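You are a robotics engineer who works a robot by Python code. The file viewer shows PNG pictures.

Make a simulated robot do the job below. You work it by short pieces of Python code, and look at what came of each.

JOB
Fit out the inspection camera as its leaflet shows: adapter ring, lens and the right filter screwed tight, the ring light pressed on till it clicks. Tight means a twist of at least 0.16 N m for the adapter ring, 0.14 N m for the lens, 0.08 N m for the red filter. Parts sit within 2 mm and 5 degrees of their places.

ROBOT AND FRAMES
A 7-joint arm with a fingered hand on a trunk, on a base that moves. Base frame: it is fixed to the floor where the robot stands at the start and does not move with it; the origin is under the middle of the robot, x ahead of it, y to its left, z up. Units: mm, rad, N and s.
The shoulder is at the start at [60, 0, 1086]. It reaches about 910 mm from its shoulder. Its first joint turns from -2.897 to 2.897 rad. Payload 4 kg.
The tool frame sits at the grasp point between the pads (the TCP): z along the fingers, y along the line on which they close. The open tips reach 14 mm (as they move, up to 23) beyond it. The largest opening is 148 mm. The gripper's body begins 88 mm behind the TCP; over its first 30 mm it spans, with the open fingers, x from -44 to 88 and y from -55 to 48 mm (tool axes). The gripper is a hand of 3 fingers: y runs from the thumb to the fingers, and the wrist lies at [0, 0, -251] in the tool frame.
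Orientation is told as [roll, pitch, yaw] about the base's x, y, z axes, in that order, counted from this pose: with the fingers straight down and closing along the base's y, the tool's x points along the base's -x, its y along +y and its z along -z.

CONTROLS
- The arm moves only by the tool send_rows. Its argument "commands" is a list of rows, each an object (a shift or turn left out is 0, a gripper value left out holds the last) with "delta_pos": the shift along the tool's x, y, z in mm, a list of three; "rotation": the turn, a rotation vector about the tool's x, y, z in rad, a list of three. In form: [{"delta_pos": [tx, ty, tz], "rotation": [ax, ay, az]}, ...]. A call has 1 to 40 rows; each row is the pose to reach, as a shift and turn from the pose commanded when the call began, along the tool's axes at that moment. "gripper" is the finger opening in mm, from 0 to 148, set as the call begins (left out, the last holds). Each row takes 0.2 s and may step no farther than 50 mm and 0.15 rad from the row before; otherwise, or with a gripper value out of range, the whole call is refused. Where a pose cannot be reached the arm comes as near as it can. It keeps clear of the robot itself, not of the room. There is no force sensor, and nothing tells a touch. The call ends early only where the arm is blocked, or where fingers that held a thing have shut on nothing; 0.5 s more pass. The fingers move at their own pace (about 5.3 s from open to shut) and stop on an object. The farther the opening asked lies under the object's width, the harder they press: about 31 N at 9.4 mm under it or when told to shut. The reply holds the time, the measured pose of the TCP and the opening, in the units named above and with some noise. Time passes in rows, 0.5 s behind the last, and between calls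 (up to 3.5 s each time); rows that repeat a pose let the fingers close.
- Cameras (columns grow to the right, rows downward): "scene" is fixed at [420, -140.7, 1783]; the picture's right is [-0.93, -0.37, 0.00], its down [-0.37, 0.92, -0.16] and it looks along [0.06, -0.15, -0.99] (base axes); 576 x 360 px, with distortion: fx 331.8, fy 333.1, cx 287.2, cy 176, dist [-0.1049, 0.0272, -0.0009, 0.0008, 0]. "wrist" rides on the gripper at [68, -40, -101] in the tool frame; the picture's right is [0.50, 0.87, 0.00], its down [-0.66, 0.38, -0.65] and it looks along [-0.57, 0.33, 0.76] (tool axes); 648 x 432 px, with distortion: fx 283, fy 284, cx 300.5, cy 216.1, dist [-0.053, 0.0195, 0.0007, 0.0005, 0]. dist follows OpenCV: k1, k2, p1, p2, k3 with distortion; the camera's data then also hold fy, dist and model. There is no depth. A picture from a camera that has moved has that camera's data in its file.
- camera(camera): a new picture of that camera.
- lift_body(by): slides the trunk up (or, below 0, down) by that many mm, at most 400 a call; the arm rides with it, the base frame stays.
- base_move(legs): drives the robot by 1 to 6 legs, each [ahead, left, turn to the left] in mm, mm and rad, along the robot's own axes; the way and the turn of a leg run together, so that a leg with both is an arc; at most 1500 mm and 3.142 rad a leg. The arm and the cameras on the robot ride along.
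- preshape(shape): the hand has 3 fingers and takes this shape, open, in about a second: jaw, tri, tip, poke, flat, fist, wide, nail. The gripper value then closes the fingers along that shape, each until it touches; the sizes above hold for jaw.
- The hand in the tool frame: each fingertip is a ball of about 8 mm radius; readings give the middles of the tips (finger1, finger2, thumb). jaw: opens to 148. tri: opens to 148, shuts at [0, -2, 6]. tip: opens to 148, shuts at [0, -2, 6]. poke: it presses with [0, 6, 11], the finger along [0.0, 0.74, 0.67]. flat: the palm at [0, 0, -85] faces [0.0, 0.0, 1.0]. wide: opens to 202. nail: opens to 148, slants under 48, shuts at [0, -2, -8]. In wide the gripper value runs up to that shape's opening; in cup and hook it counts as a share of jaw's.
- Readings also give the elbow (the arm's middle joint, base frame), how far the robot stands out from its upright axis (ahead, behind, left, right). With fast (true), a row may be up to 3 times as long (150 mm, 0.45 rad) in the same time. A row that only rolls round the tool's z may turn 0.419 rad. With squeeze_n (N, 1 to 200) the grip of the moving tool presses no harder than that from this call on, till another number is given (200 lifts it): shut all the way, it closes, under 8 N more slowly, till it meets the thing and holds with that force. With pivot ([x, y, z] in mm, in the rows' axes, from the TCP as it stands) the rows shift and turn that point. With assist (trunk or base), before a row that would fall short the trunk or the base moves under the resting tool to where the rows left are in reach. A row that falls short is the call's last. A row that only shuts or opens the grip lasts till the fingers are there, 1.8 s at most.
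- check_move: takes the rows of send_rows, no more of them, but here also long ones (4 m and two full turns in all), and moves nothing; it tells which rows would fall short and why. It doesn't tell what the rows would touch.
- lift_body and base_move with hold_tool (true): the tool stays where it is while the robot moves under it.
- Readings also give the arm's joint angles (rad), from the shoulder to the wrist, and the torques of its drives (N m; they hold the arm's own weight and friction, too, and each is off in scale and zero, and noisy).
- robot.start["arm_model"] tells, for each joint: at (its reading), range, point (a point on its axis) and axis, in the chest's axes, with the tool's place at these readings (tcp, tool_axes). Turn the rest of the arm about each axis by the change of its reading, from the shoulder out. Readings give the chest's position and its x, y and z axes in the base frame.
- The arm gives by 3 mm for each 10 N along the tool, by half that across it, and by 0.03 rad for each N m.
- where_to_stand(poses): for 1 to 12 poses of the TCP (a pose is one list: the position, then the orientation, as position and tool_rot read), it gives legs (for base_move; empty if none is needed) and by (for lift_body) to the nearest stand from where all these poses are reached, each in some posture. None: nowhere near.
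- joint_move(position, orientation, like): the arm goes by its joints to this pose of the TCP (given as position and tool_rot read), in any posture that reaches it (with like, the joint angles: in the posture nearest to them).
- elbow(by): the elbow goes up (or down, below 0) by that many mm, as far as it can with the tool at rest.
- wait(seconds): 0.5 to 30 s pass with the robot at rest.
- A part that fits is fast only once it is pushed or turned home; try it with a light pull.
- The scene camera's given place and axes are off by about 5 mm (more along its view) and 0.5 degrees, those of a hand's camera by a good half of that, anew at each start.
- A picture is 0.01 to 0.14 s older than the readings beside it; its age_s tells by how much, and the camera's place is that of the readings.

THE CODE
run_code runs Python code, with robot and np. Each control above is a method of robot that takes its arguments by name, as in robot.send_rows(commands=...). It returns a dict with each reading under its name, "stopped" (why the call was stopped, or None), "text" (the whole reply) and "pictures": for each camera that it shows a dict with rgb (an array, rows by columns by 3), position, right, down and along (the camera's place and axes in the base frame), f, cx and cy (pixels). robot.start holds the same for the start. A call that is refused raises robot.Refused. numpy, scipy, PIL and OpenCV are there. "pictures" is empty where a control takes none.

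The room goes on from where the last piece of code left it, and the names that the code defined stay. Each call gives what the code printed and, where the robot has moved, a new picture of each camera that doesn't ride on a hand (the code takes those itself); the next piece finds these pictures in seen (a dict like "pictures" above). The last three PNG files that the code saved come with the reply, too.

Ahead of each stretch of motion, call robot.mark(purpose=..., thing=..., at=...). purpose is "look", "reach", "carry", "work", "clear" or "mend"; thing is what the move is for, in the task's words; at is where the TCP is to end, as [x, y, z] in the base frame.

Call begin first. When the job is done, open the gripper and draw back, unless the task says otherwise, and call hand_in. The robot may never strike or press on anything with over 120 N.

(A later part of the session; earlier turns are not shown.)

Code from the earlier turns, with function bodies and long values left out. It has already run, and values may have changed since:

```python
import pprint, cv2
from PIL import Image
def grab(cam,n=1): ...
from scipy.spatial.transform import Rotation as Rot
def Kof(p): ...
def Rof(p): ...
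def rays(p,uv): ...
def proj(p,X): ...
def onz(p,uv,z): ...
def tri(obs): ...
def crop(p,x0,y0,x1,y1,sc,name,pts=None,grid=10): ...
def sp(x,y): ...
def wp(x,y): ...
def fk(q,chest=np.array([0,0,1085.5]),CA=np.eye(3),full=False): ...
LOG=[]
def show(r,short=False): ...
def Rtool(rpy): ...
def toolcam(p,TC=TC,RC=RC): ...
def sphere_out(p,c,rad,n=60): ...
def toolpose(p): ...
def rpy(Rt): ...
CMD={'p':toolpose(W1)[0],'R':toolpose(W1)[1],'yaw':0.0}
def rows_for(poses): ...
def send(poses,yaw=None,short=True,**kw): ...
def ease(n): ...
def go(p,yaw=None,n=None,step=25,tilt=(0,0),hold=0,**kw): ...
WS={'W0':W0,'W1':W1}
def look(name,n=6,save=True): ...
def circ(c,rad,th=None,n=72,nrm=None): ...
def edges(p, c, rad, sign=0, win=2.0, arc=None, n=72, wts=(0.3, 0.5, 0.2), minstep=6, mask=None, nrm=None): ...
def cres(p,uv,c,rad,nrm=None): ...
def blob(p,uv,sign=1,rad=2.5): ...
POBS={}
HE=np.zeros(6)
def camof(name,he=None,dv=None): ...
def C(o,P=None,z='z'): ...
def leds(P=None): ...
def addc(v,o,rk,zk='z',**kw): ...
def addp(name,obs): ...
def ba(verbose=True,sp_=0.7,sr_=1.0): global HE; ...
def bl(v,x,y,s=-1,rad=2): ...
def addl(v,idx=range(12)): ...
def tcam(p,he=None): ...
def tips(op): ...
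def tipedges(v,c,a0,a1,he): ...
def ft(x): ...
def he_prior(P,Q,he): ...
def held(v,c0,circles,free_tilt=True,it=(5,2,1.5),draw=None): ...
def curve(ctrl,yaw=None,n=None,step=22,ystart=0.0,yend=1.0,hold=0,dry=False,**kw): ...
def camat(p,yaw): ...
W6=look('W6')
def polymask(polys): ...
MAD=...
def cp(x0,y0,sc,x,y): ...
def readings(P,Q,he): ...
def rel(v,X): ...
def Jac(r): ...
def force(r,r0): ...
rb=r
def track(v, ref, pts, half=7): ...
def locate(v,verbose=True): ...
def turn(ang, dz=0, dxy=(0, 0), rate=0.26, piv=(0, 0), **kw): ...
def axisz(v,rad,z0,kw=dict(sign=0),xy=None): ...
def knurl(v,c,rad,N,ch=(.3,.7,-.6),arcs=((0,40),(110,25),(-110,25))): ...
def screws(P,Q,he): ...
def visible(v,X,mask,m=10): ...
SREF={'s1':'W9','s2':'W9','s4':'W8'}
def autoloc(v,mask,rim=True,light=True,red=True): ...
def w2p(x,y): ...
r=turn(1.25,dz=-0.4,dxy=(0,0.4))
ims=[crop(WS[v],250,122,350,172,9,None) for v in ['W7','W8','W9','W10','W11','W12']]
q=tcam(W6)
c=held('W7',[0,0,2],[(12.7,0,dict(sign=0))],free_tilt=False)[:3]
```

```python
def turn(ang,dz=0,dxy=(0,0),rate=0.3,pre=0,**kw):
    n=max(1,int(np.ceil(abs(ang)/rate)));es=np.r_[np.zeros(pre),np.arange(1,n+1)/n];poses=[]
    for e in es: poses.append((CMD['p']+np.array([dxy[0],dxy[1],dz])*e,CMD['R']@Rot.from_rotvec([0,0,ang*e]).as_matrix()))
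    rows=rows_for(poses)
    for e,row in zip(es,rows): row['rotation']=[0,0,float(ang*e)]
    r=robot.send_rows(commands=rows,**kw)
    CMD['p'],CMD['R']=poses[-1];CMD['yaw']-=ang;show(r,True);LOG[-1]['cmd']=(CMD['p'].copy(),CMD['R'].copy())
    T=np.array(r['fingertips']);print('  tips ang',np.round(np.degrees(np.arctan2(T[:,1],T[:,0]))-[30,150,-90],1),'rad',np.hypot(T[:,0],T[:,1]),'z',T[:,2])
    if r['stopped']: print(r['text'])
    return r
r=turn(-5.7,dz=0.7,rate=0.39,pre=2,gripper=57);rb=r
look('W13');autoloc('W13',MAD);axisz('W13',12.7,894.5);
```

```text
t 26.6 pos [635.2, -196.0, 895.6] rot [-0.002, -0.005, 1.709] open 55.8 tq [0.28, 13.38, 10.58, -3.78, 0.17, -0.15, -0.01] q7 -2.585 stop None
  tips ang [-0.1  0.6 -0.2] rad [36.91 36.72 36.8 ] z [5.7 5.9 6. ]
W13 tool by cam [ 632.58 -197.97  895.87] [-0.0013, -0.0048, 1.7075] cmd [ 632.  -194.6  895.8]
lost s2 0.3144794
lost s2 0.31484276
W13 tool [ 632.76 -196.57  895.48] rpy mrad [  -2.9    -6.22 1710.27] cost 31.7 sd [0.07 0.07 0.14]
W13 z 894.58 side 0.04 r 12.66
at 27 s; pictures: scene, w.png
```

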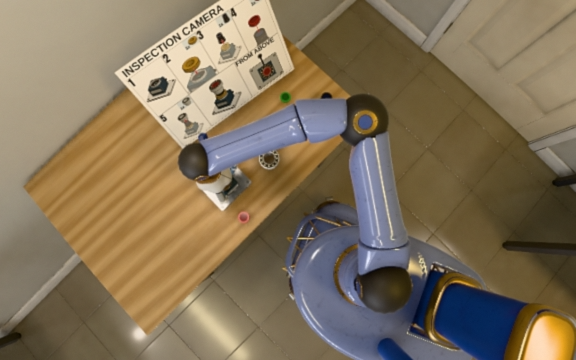

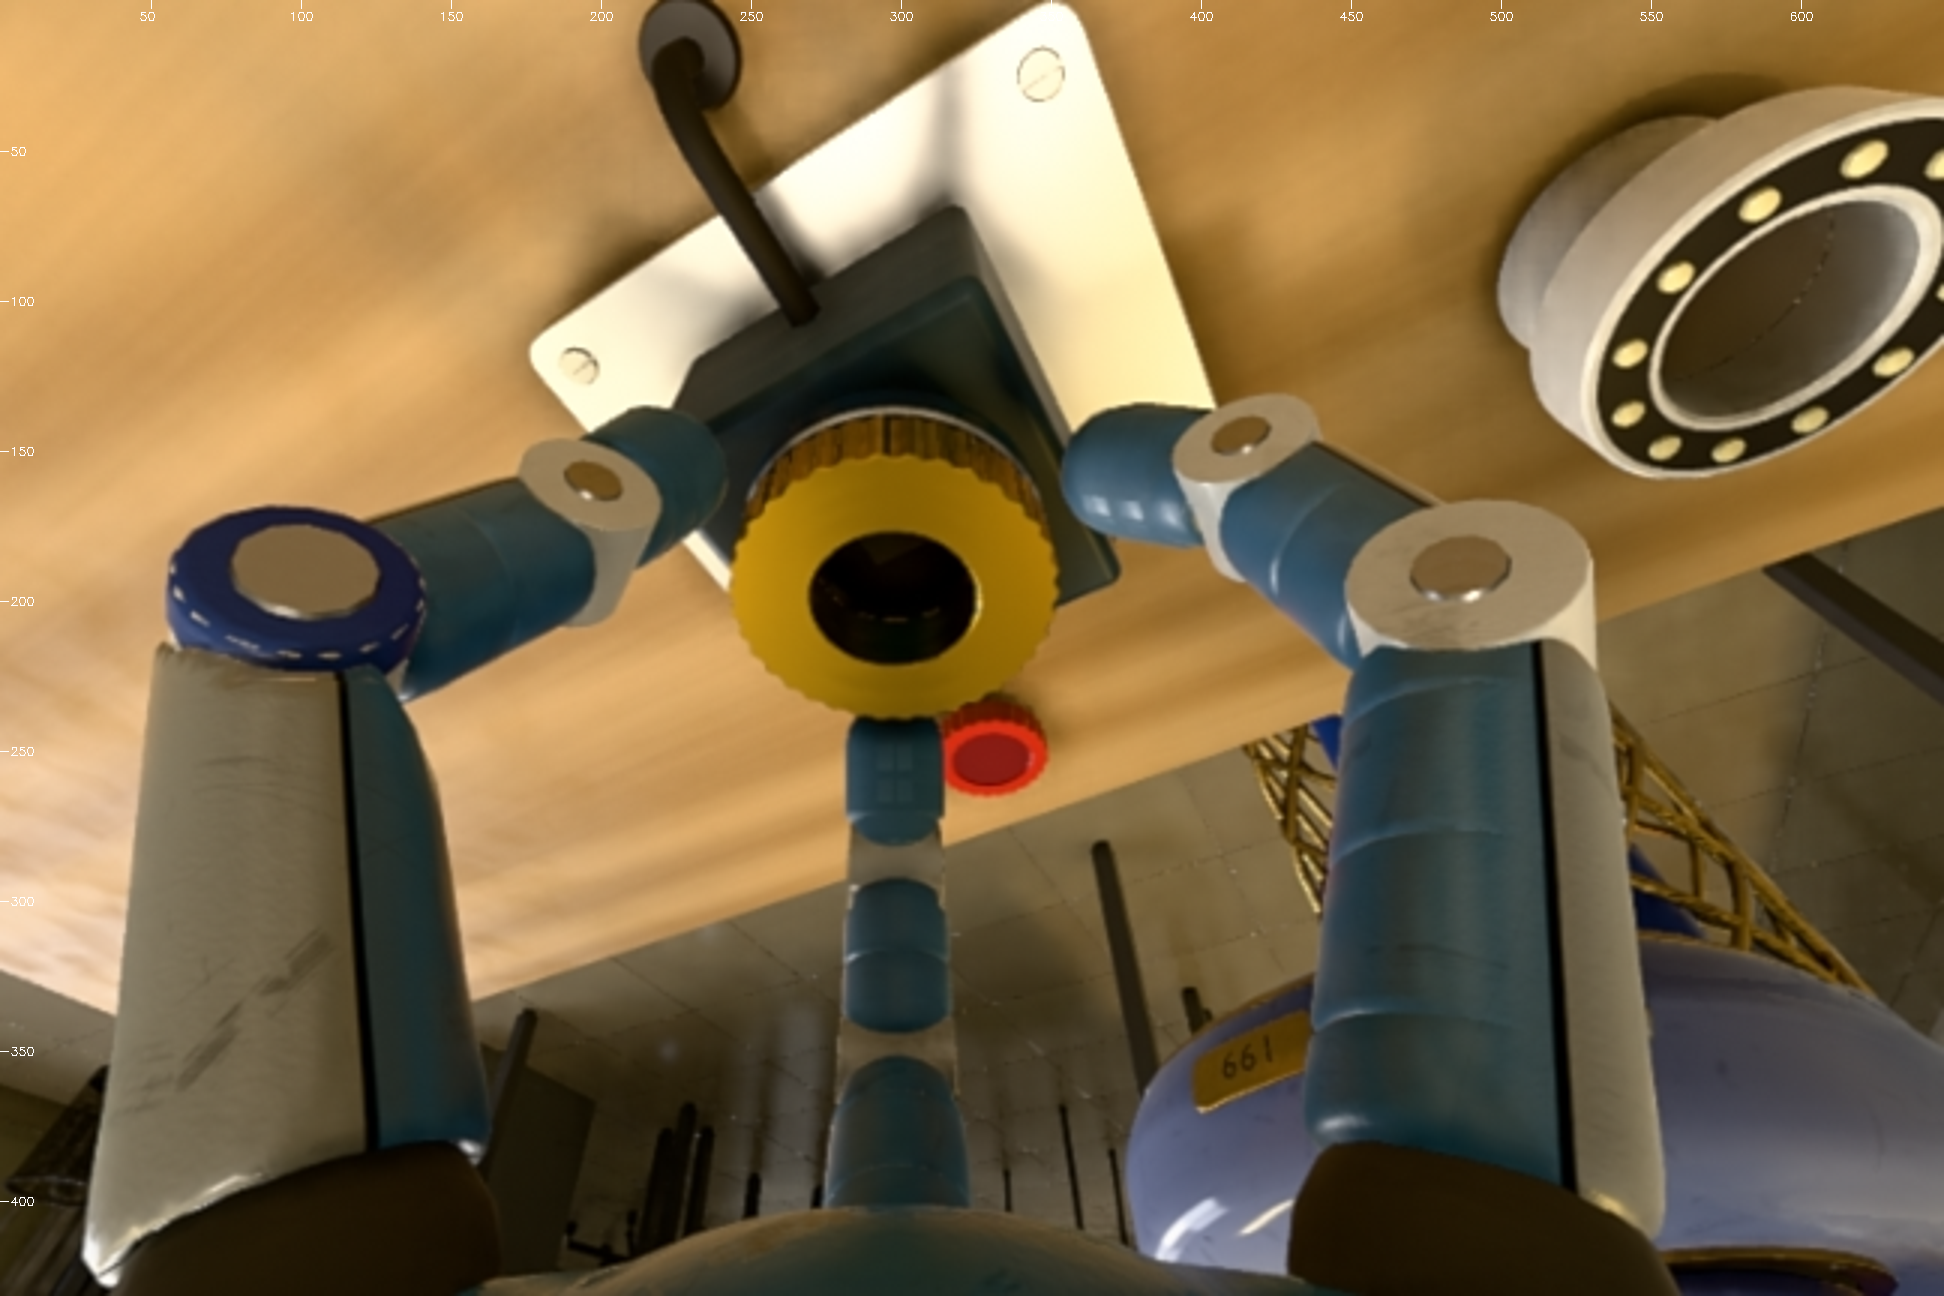

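```python
SREF['s2']='W12'
NV=[13]
def nv():
    NV[0]+=1;return 'W%d'%NV[0]
CMD_fix=None
vs=[]
for i in range(3):
    r=turn(1.9,dz=-0.5,dxy=(0,0.4) if i==0 else (0,0),pre=3 if i==0 else 0,gripper=0,squeeze_n=8)
    v=nv();look(v);autoloc(v,MAD);axisz(v,12.7,894);vs.append(v)
    if abs(r['joint torques'][6])>0.14 or r['stopped']: break
Image.fromarray(np.vstack([crop(WS[v],250,122,350,172,9,None) for v in ['W13']+vs])).save('a.png')
```

```text
t 29.9 pos [631.4, -196.3, 895.2] rot [0.001, -0.003, -0.204] open 44.2 tq [1.03, 12.59, 8.03, -6.57, -0.26, -0.18, 0.02] q7 -0.778 stop None
  tips ang [-1.  1. -1.] rad [30.08 30.53 29.7 ] z [5.9 6.1 5.2]
W14 tool by cam [ 632.45 -193.85  896.16] [0.0028, -0.0036, -0.2026] cmd [ 632.  -194.2  895.3]
lost s2 0.37365988
lost s2 0.37386373
W14 tool [ 632.88 -195.57  895.09] rpy mrad [   0.85   -4.02 -200.5 ] cost 10.5 sd [0.11 0.09 0.26]
W14 z 894.32 side -0.09 r 12.64
t 31.6 pos [634.0, -195.4, 894.5] rot [-0.002, 0.001, -2.105] open 44.2 tq [2.39, 13.33, 4.99, -8.26, -0.34, -0.49, 0.05] q7 0.932 stop None
  tips ang [ 0.6  2.4 -1. ] rad [29.64 29.57 29.7 ] z [5.5 6.3 5.2]
W15 tool by cam [ 635.56 -196.67  895.  ] [-0.0045, -0.0013, -2.1016] cmd [ 632.  -194.2  894.8]
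lost s4 0.5330906
lost s3 0.5201167
lost s4 0.53361166
lost s3 0.52144706
W15 tool [ 633.45 -195.32  895.47] rpy mrad [   -3.64     1.61 -2104.87] cost 77.4 sd [0.08 0.15 0.33]
W15 z 894.42 side 0.10 r 12.72
t 33.4 pos [633.9, -195.6, 894.3] rot [-0.006, -0.004, 2.283] open 43.9 tq [1.41, 12.67, 3.69, -6.1, -0.14, 0.43, 0.04] q7 2.747 stop None
  tips ang [ 1.3  0.8 -1. ] rad [29.84 30.94 29.7 ] z [5.3 5.7 5.2]
W16 tool by cam [ 632.82 -197.99  893.93] [-0.0073, -0.0019, 2.282] cmd [ 632.  -194.2  894.3]
W16 tool [ 632.39 -195.87  894.38] rpy mrad [  -5.46   -2.1  2281.9 ] cost 6.6 sd [0.12 0.08 0.29]
W16 z 893.84 side -0.08 r 12.64
at 33 s; pictures: scene, w.png, a.png
```

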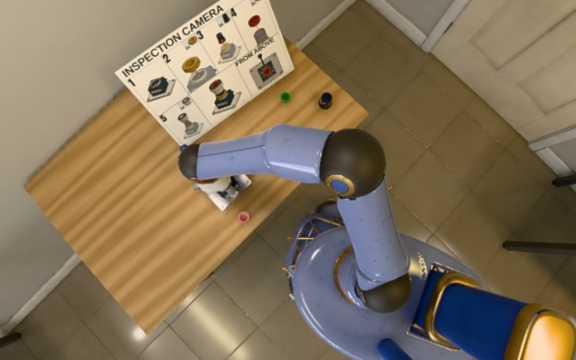

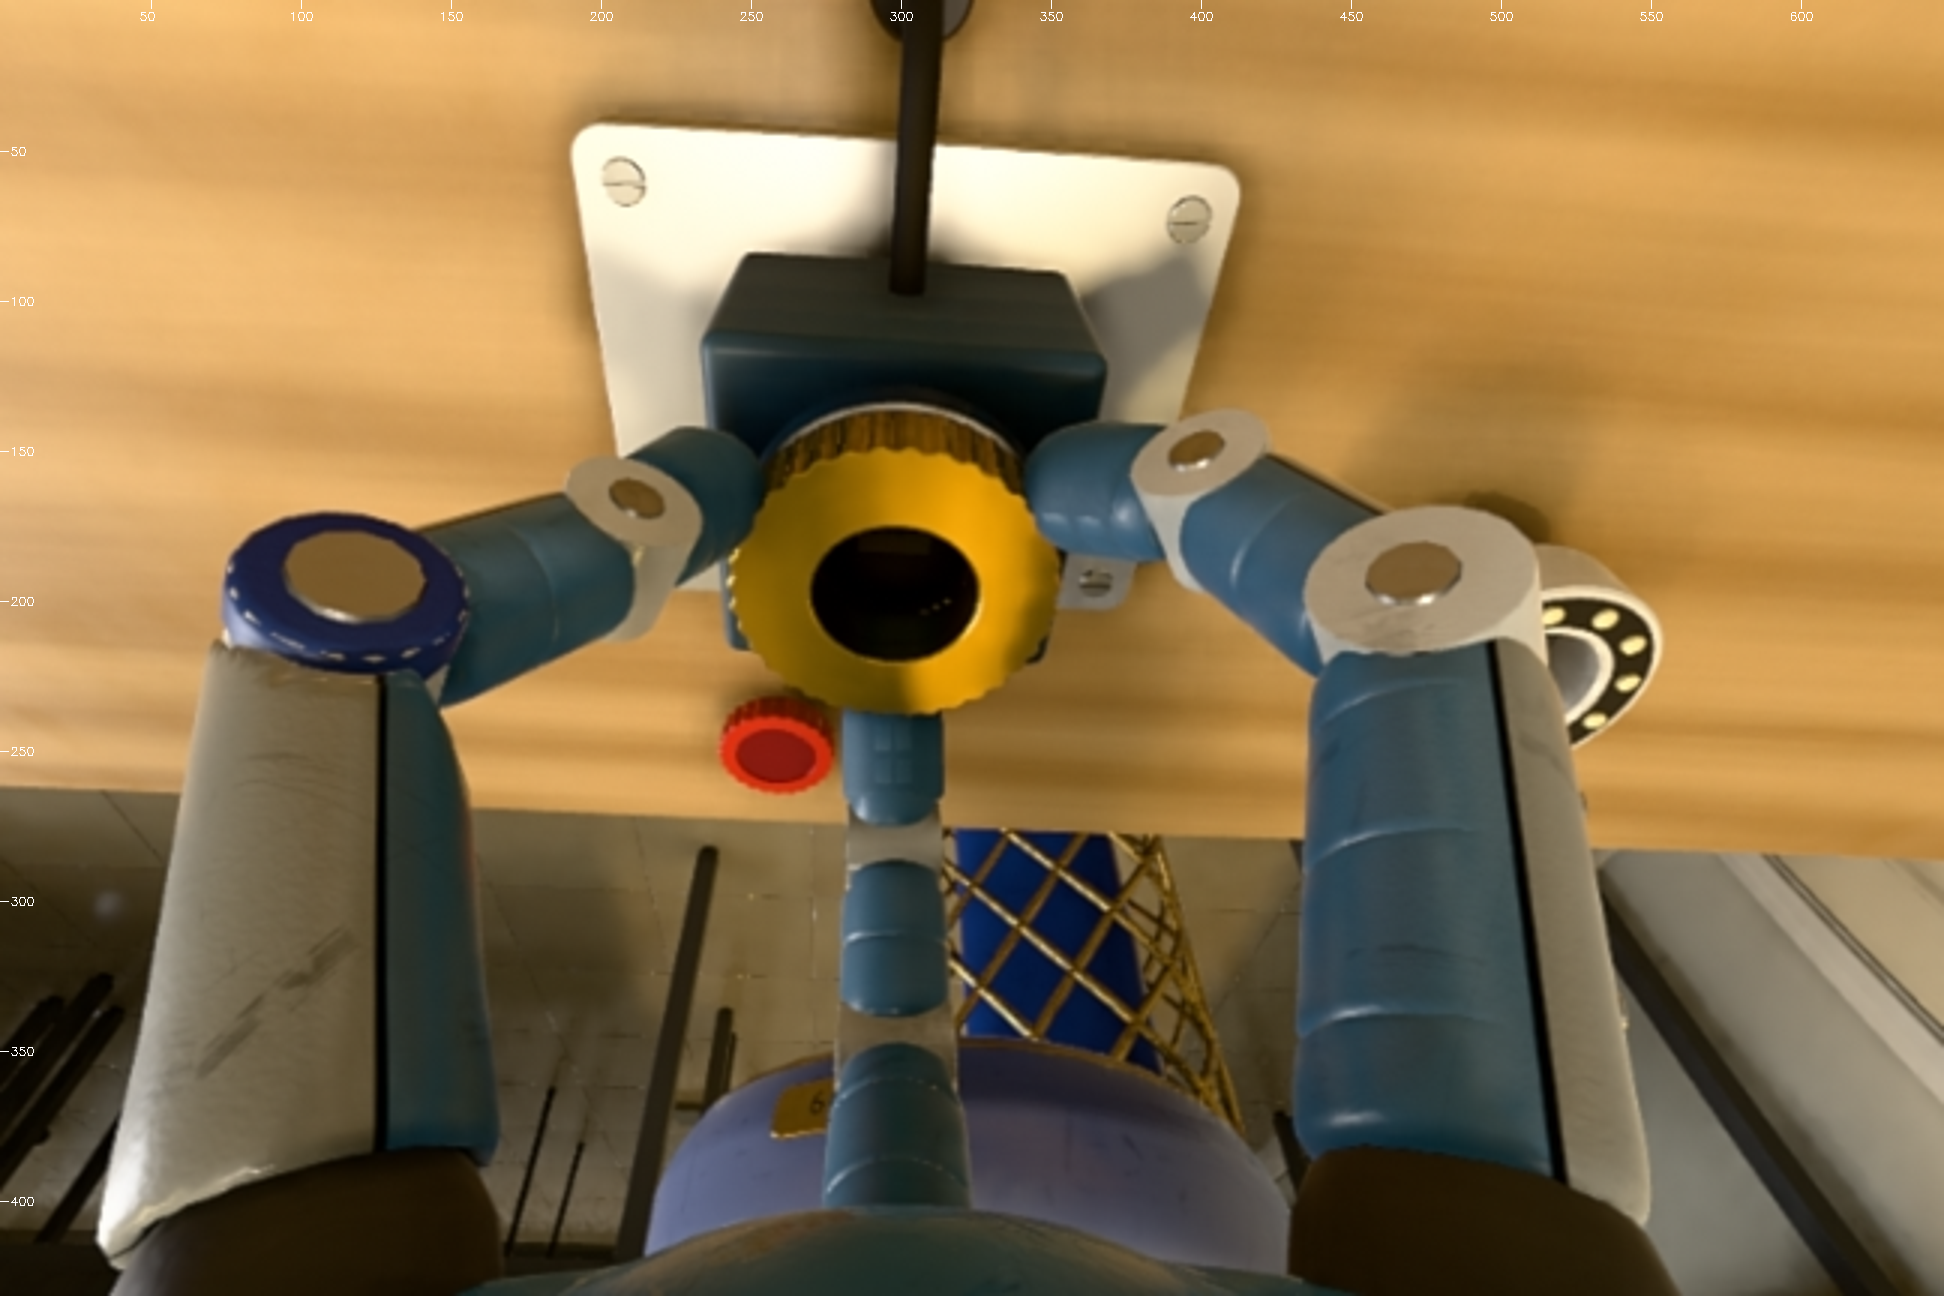

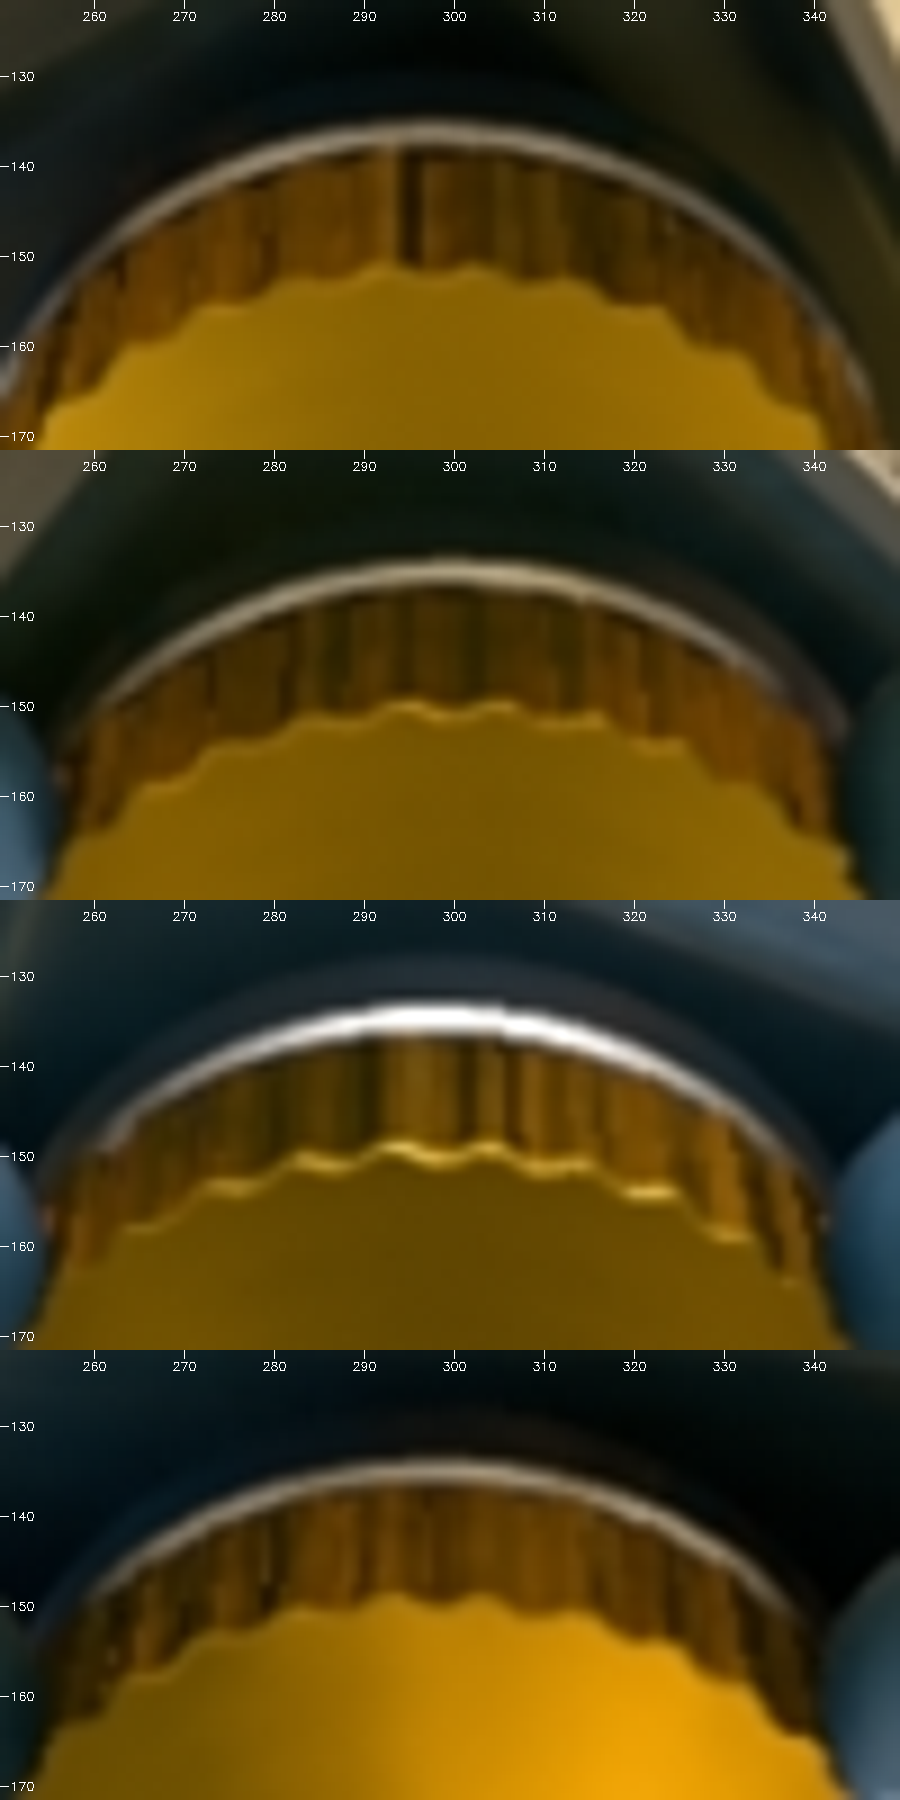

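```python
r=turn(-5.7,dz=1.2,rate=0.39,pre=2,gripper=57);rb=r
v=nv();look(v);vs=[v]
for i,a in enumerate([2.4,1.2,1.05,1.05]):
    r=turn(a,dz=-0.18*a,pre=3 if i==0 else 0,gripper=0,squeeze_n=8)
    v=nv();look(v);autoloc(v,MAD);axisz(v,12.7,893.5);vs.append(v)
    if abs(r['joint torques'][6])>0.12 or r['stopped']: break
Image.fromarray(np.vstack([crop(WS[v],250,127,350,167,9,None) for v in vs])).save('a.png')
```

```text
t 38.3 pos [632.3, -194.5, 896.6] rot [0.002, 0.0, 1.705] open 58.6 tq [0.01, 12.93, 10.5, -3.87, 0.03, -0.28, 0.01] q7 -2.581 stop None
  tips ang [-0.2  0.5  0.8] rad [36.64 36.32 37.4 ] z [6.7 6.4 5.5]
W17 tool by cam [ 632.3  -198.4   896.26] [0.0021, -0.0026, 1.7085] cmd [ 632.  -194.2  895.5]
t 41.8 pos [633.1, -194.7, 895.1] rot [0.004, -0.003, -0.696] open 48.0 tq [2.23, 13.07, 7.6, -6.96, -0.35, -0.05, 0.02] q7 -0.325 stop None
  tips ang [ 0.1  0.5 -0.2] rad [29.93 31.26 30.8 ] z [5.4 6.  4.7]
W18 tool by cam [ 633.98 -193.38  894.83] [0.0051, -0.0032, -0.6971] cmd [ 632.   -194.2   895.07]
W18 tool [ 633.16 -194.7   895.01] rpy mrad [   8.44   -5.81 -697.56] cost 22.0 sd [0.18 0.08 0.39]
W18 z 893.85 side -0.09 r 12.67
t 43.0 pos [633.2, -195.1, 893.8] rot [0.0, 0.006, -1.9] open 48.1 tq [1.09, 12.19, 6.19, -6.13, 0.04, 0.03, 0.03] q7 0.744 stop None
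  tips ang [ 0.1  0.5 -0.2] rad [29.93 31.26 30.8 ] z [5.4 6.  4.7]
W19 tool by cam [ 636.48 -196.45  895.25] [0.0006, 0.0054, -1.9016] cmd [ 632.   -194.2   894.85]
W19 tool [ 634.07 -195.52  894.53] rpy mrad [    2.2      5.04 -1903.25] cost 8.4 sd [0.09 0.18 0.42]
W19 z 893.58 side -0.04 r 12.62
t 44.3 pos [633.3, -195.6, 893.9] rot [0.003, -0.002, -2.949] open 48.0 tq [0.58, 12.76, 7.28, -7.09, 0.22, -0.46, 0.01] q7 1.789 stop None
  tips ang [ 0.1  0.5 -0.2] rad [29.93 31.26 30.8 ] z [5.4 6.  4.7]
W20 tool by cam [ 635.23 -199.66  894.18] [-0.0005, -0.0015, -2.9487] cmd [ 632.   -194.2   894.66]
lost s4 0.5844183
W20 tool [ 633.6  -196.42  894.38] rpy mrad [   -0.84    -1.12 -2949.31] cost 6.8 sd [0.16 0.11 0.39]
W20 z 893.32 side -0.05 r 12.67
t 45.5 pos [633.7, -195.1, 894.1] rot [0.0, 0.001, 2.28] open 47.7 tq [-1.04, 12.83, 6.38, -7.36, 0.21, -1.12, 0.06] q7 2.775 stop None
  tips ang [ 0.5  1.4 -0.2] rad [29.36 30.52 30.8 ] z [6.3 5.3 4.7]
W21 tool by cam [ 632.88 -199.46  894.78] [-0.0, 0.0018, 2.2832] cmd [ 632.   -194.2   894.47]
W21 tool [ 632.87 -196.43  894.37] rpy mrad [   0.72    2.02 2282.94] cost 5.7 sd [0.11 0.08 0.26]
W21 z 893.33 side -0.08 r 12.67
at 46 s; pictures: scene, w.png, a.png
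```

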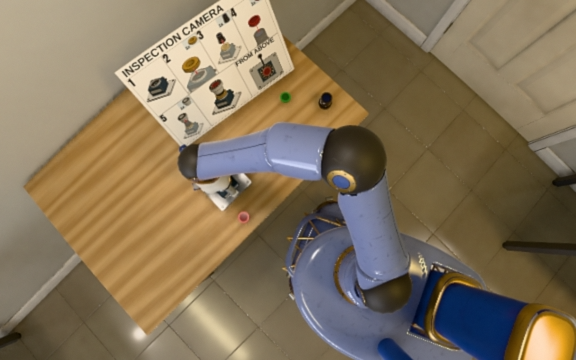

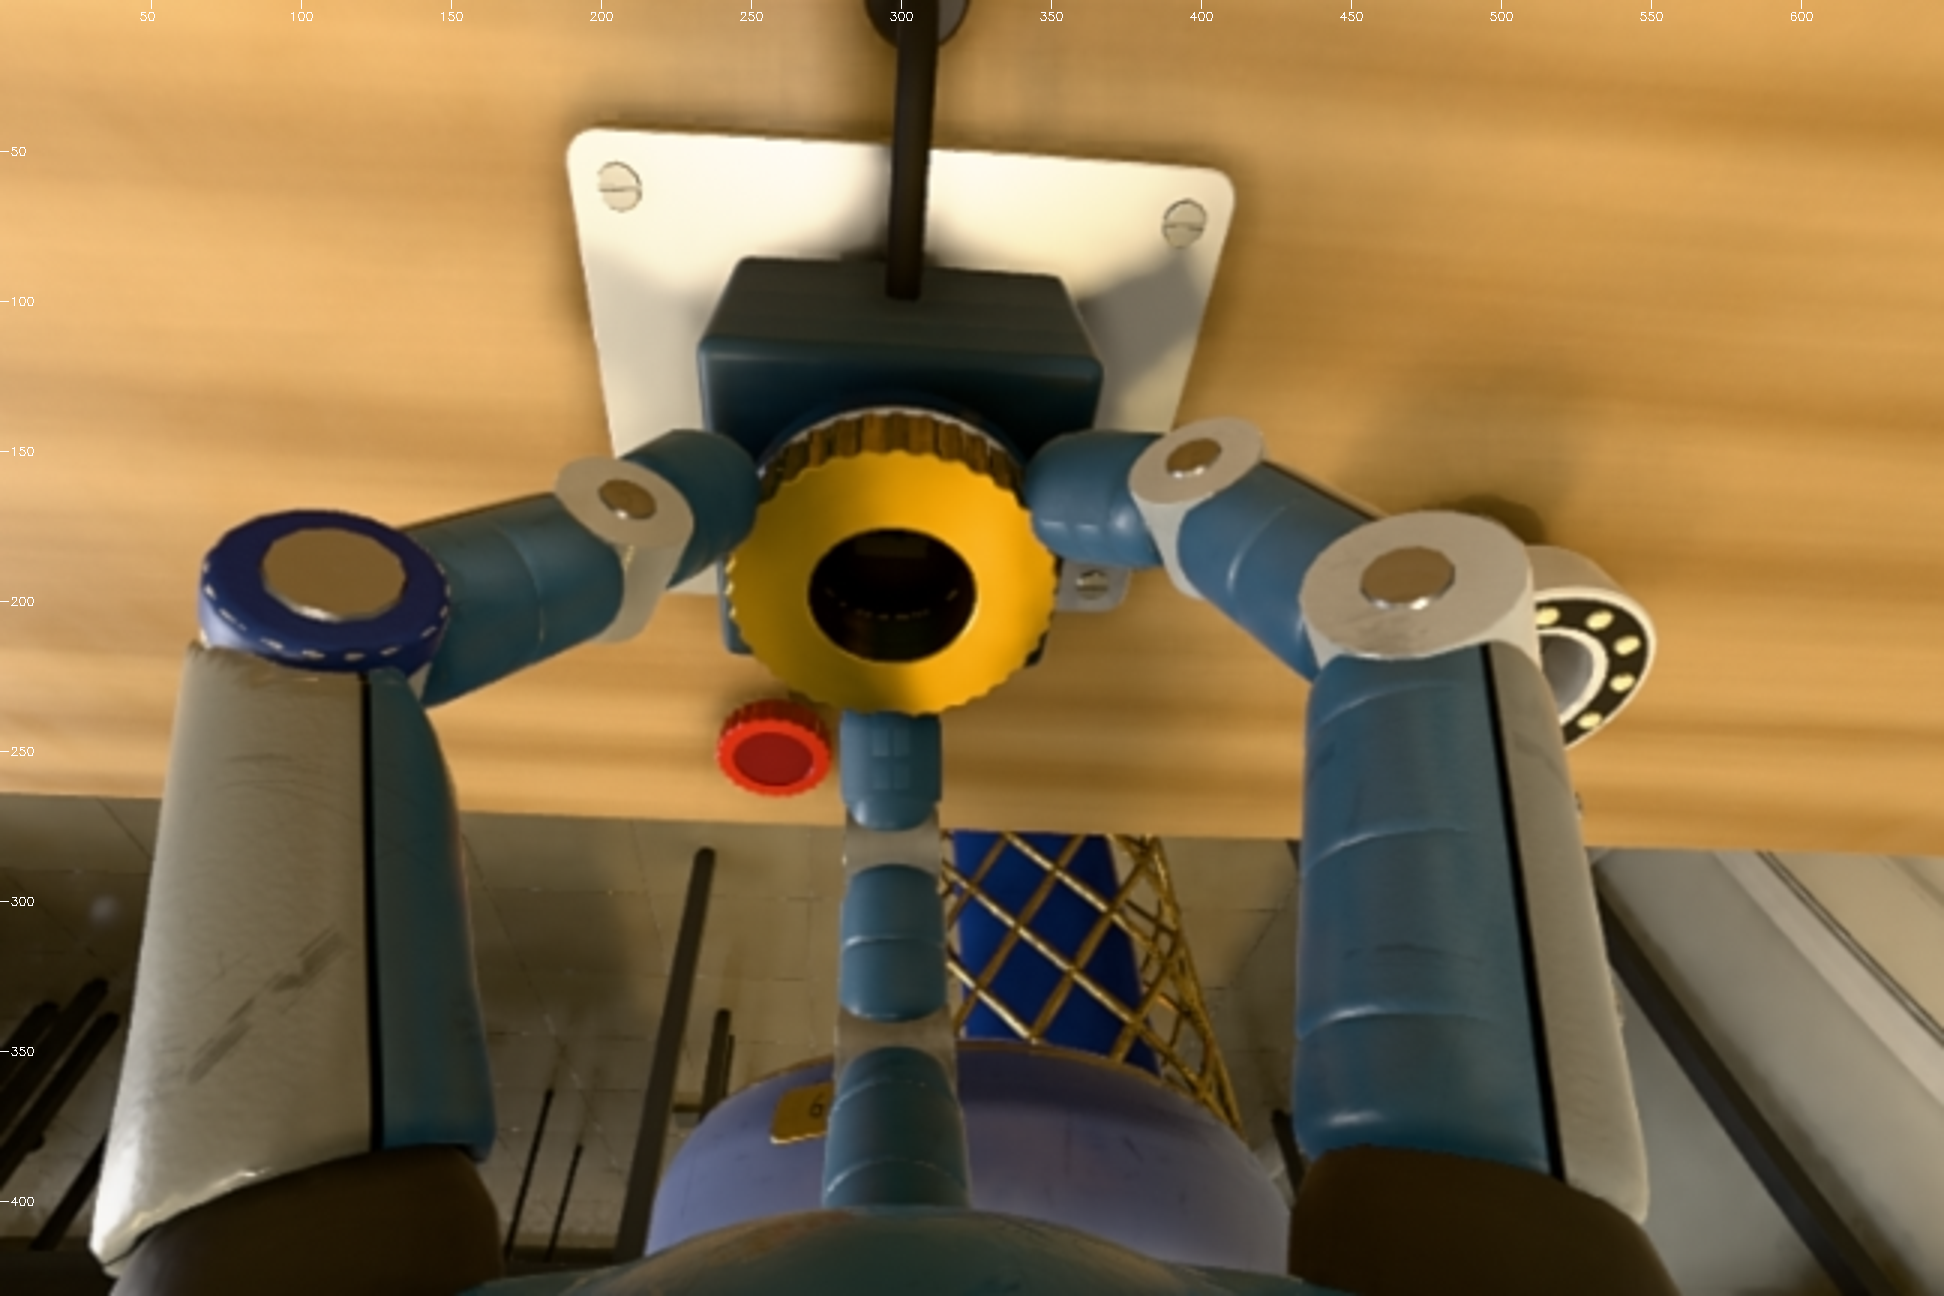

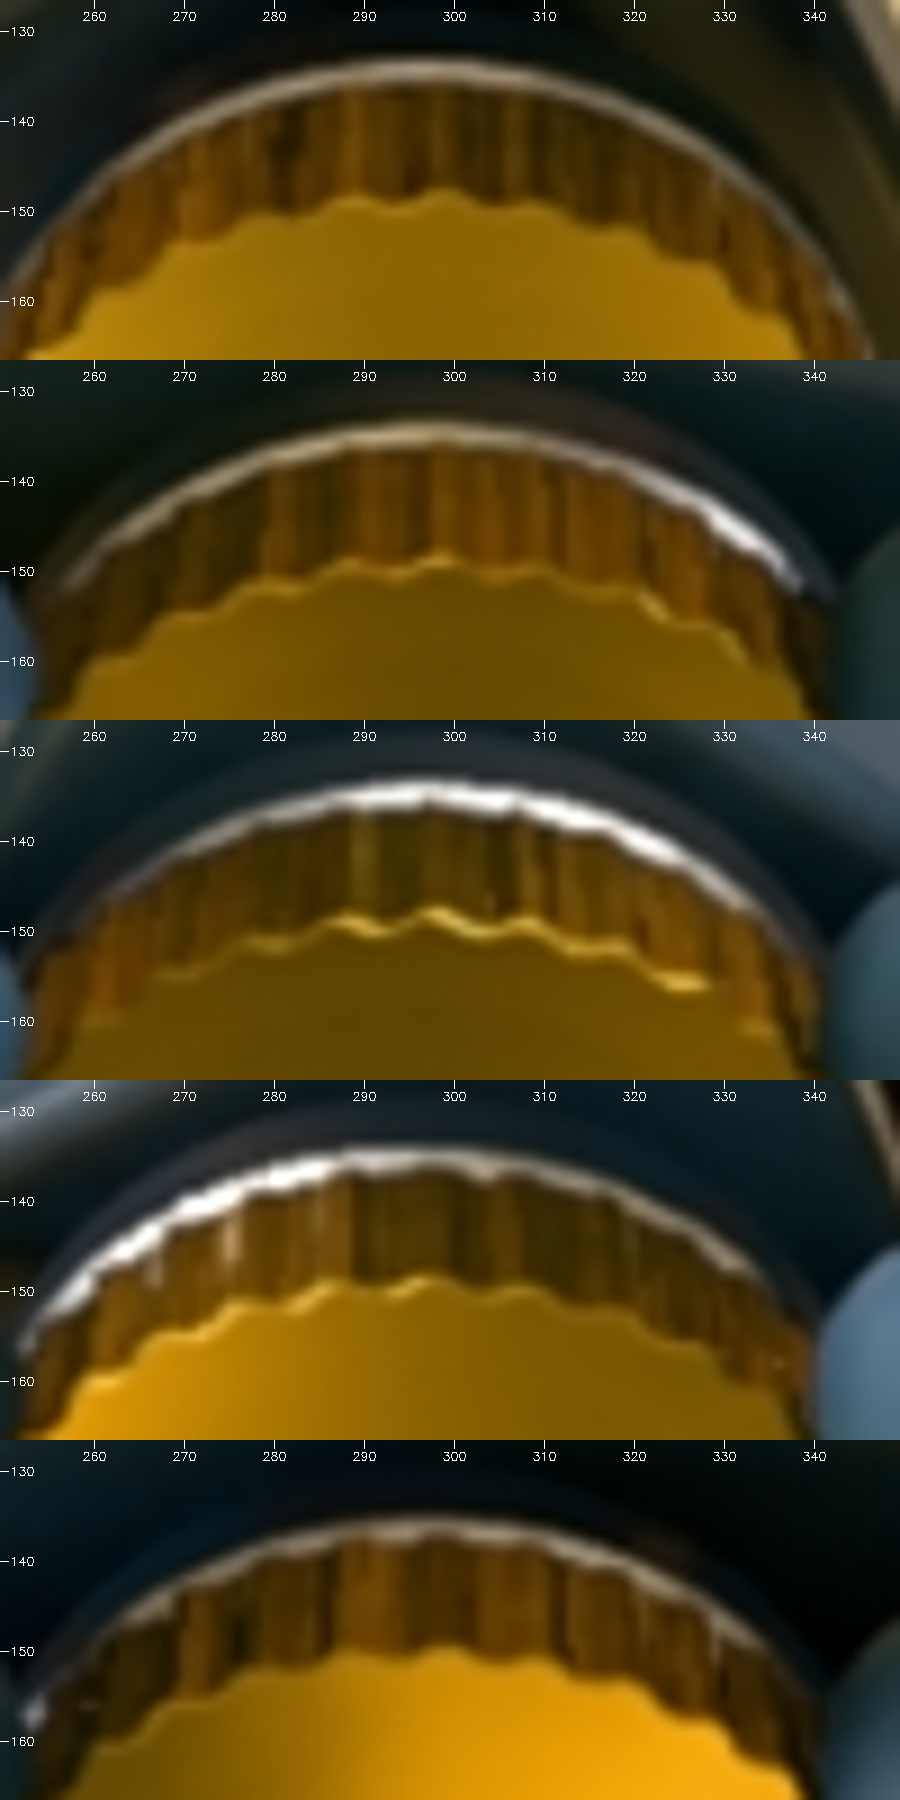

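```python
r=turn(-5.7,dz=0.4,rate=0.39,pre=2,gripper=57);rb=r
v=nv();look(v);vs=[v]
for i,a in enumerate([1.0,0.8,0.8,0.8,0.8,0.75,0.75]):
    r=turn(a,dz=-0.14*a,pre=3 if i==0 else 0,gripper=0,squeeze_n=8)
    v=nv();look(v);autoloc(v,MAD);axisz(v,12.7,893);vs.append(v)
    if abs(r['joint torques'][6])>0.11 or r['stopped']: break
Image.fromarray(np.vstack([crop(WS[v],250,130,350,160,8,None) for v in vs])).save('a.png')
```

```text
t 50.4 pos [633.2, -195.4, 894.3] rot [-0.005, -0.005, 1.701] open 57.2 tq [0.52, 13.36, 10.65, -3.57, 0.07, -0.24, 0.03] q7 -2.573 stop None
  tips ang [-0.4  1.5 -1.9] rad [35.42 36.2  35.62] z [5.8 6.2 4.5]
W22 tool by cam [ 631.19 -198.14  894.71] [-0.003, -0.0049, 1.7035] cmd [ 632.   -194.2   894.87]
t 53.1 pos [632.5, -194.9, 894.6] rot [0.0, -0.003, 0.704] open 46.0 tq [0.28, 12.75, 10.96, -5.36, -0.09, -0.55, -0.01] q7 -1.614 stop None
  tips ang [-0.9 -0.7 -0.4] rad [28.83 29.77 29.2 ] z [5.9 5.9 5.9]
W23 tool by cam [ 631.27 -195.52  893.87] [-0.0002, -0.0041, 0.7037] cmd [ 632.   -194.2   894.73]
lost s2 0.47128472
lost s2 0.4716426
W23 tool [ 632.29 -195.2   894.37] rpy mrad [  0.34  -3.99 703.15] cost 2.1 sd [0.08 0.15 0.35]
W23 z 893.43 side -0.01 r 12.78
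t 54.2 pos [633.7, -195.1, 894.5] rot [0.001, 0.0, -0.092] open 46.0 tq [2.02, 13.36, 10.09, -6.53, -0.21, -0.37, 0.32] q7 -0.874 stop None
  tips ang [-4.8 -2.5 -0.4] rad [31.27 29.77 29.2 ] z [6.1 5.6 5.9]
W24 tool by cam [ 633.57 -194.    894.44] [0.0008, 0.0013, -0.0915] cmd [ 632.   -194.2   894.62]
lost s2 0.35648248
lost s2 0.35599968
W24 tool [ 633.69 -194.76  894.31] rpy mrad [  0.24   1.65 -90.86] cost 8.9 sd [0.1  0.1  0.24]
W24 z 892.95 side -0.20 r 12.60
at 54 s; pictures: scene, w.png, a.png
```

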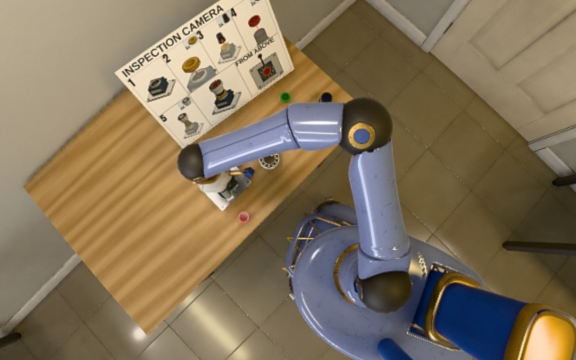

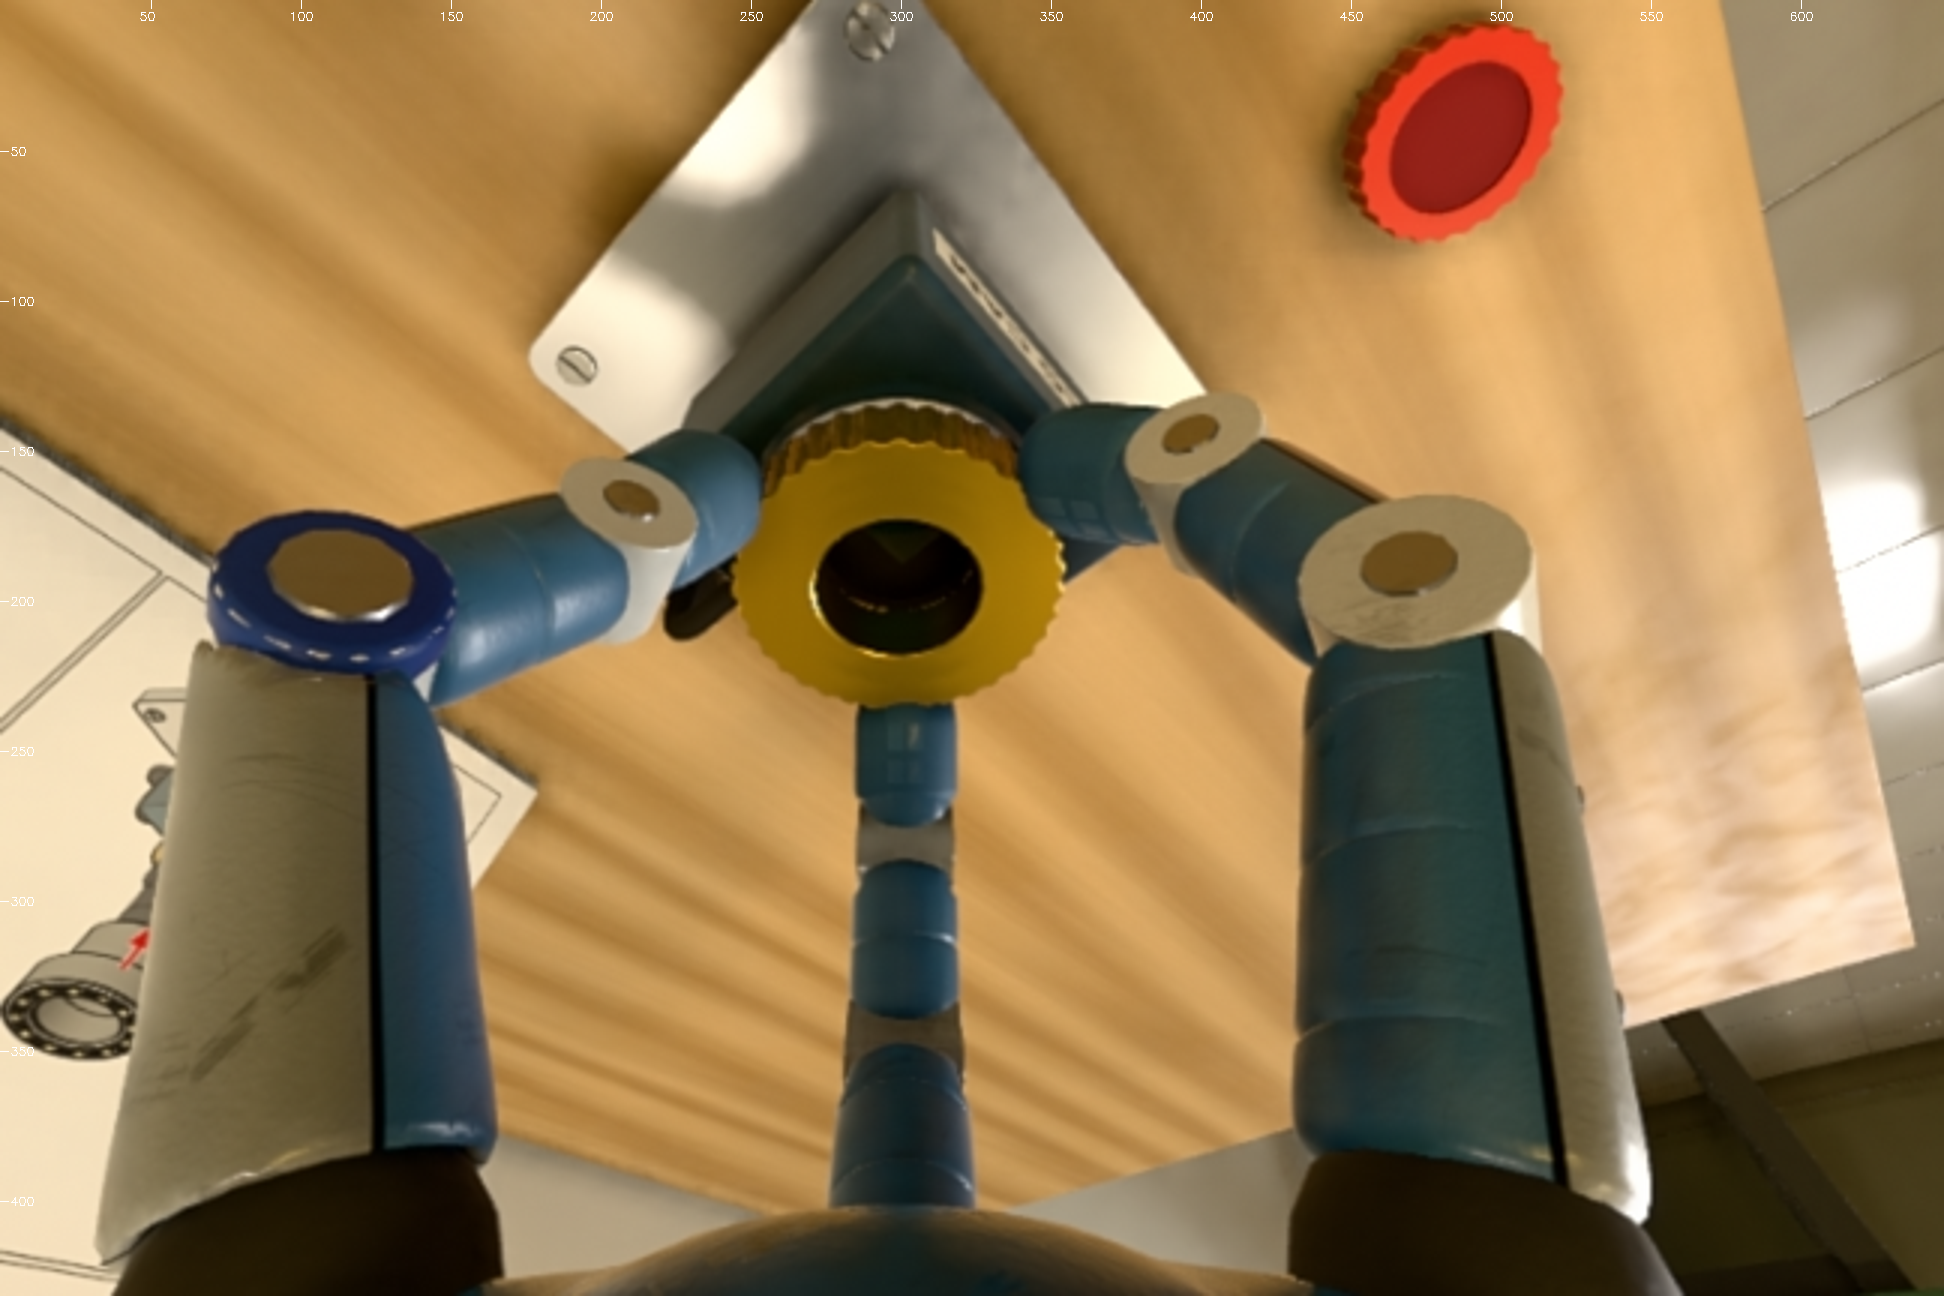

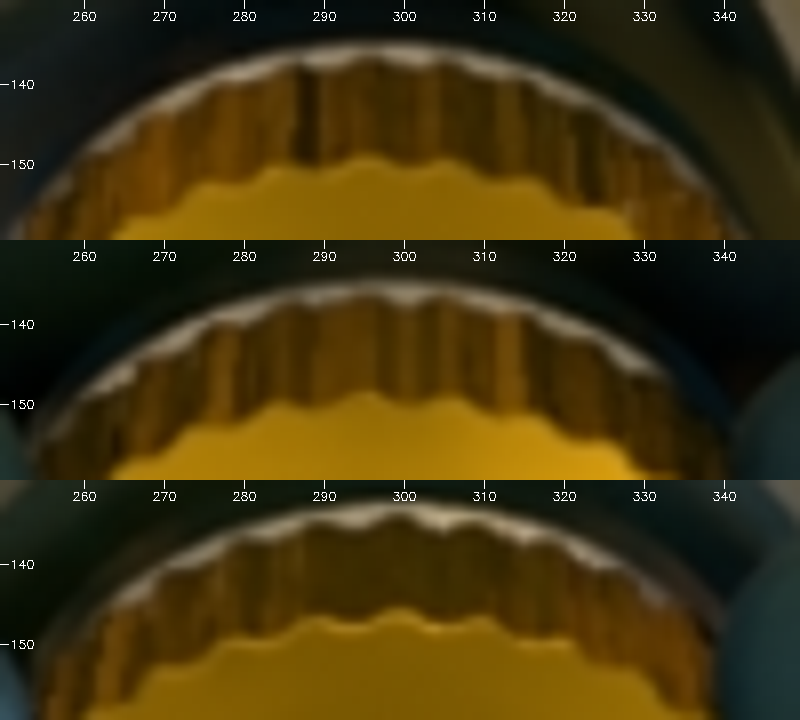

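```python
X,e=tri([(camof('W1'),wp(610,444)),(camof('W2'),wp(438,57))]);print(X,e)
def prof(q,c,L): return [proj(q,circ([c[0],c[1],z],rad)) for rad,z in L]
L=[(16,X[2]),(13,X[2]),(20,825),(20,839),(16,839)]
a=crop(camof('W1'),180,110,240,170,12,None,prof(camof('W1'),X,L))
b=crop(camof('W2'),110,0,200,60,12,None,prof(camof('W2'),X,L))
Image.fromarray(np.hstack([a,b])).save('a.png')
for v in WS:
    if visible(v,X-[0,0,20],np.zeros((432,648),bool))[0]: print(v,proj(camof(v),X))
crop(camof('W11'),310,350,380,420,12,'b.png',prof(camof('W11'),X,L))
Image.fromarray(crop(WS['W10'],190,290,410,420,7,None,grid=0)).rotate(180).save('c.png')
```

```text
[ 452.48 -535.92  869.81] [0.4, 0.4]
W0 [[110.77 184.42]]
W1 [[203.24 147.58]]
W2 [[145.1   18.82]]
W11 [[346.49 405.12]]
W15 [[167.78 393.43]]
W19 [[103.85 383.16]]
W20 [[399.95 397.06]]
at 54 s; pictures: a.png, b.png, c.png
```

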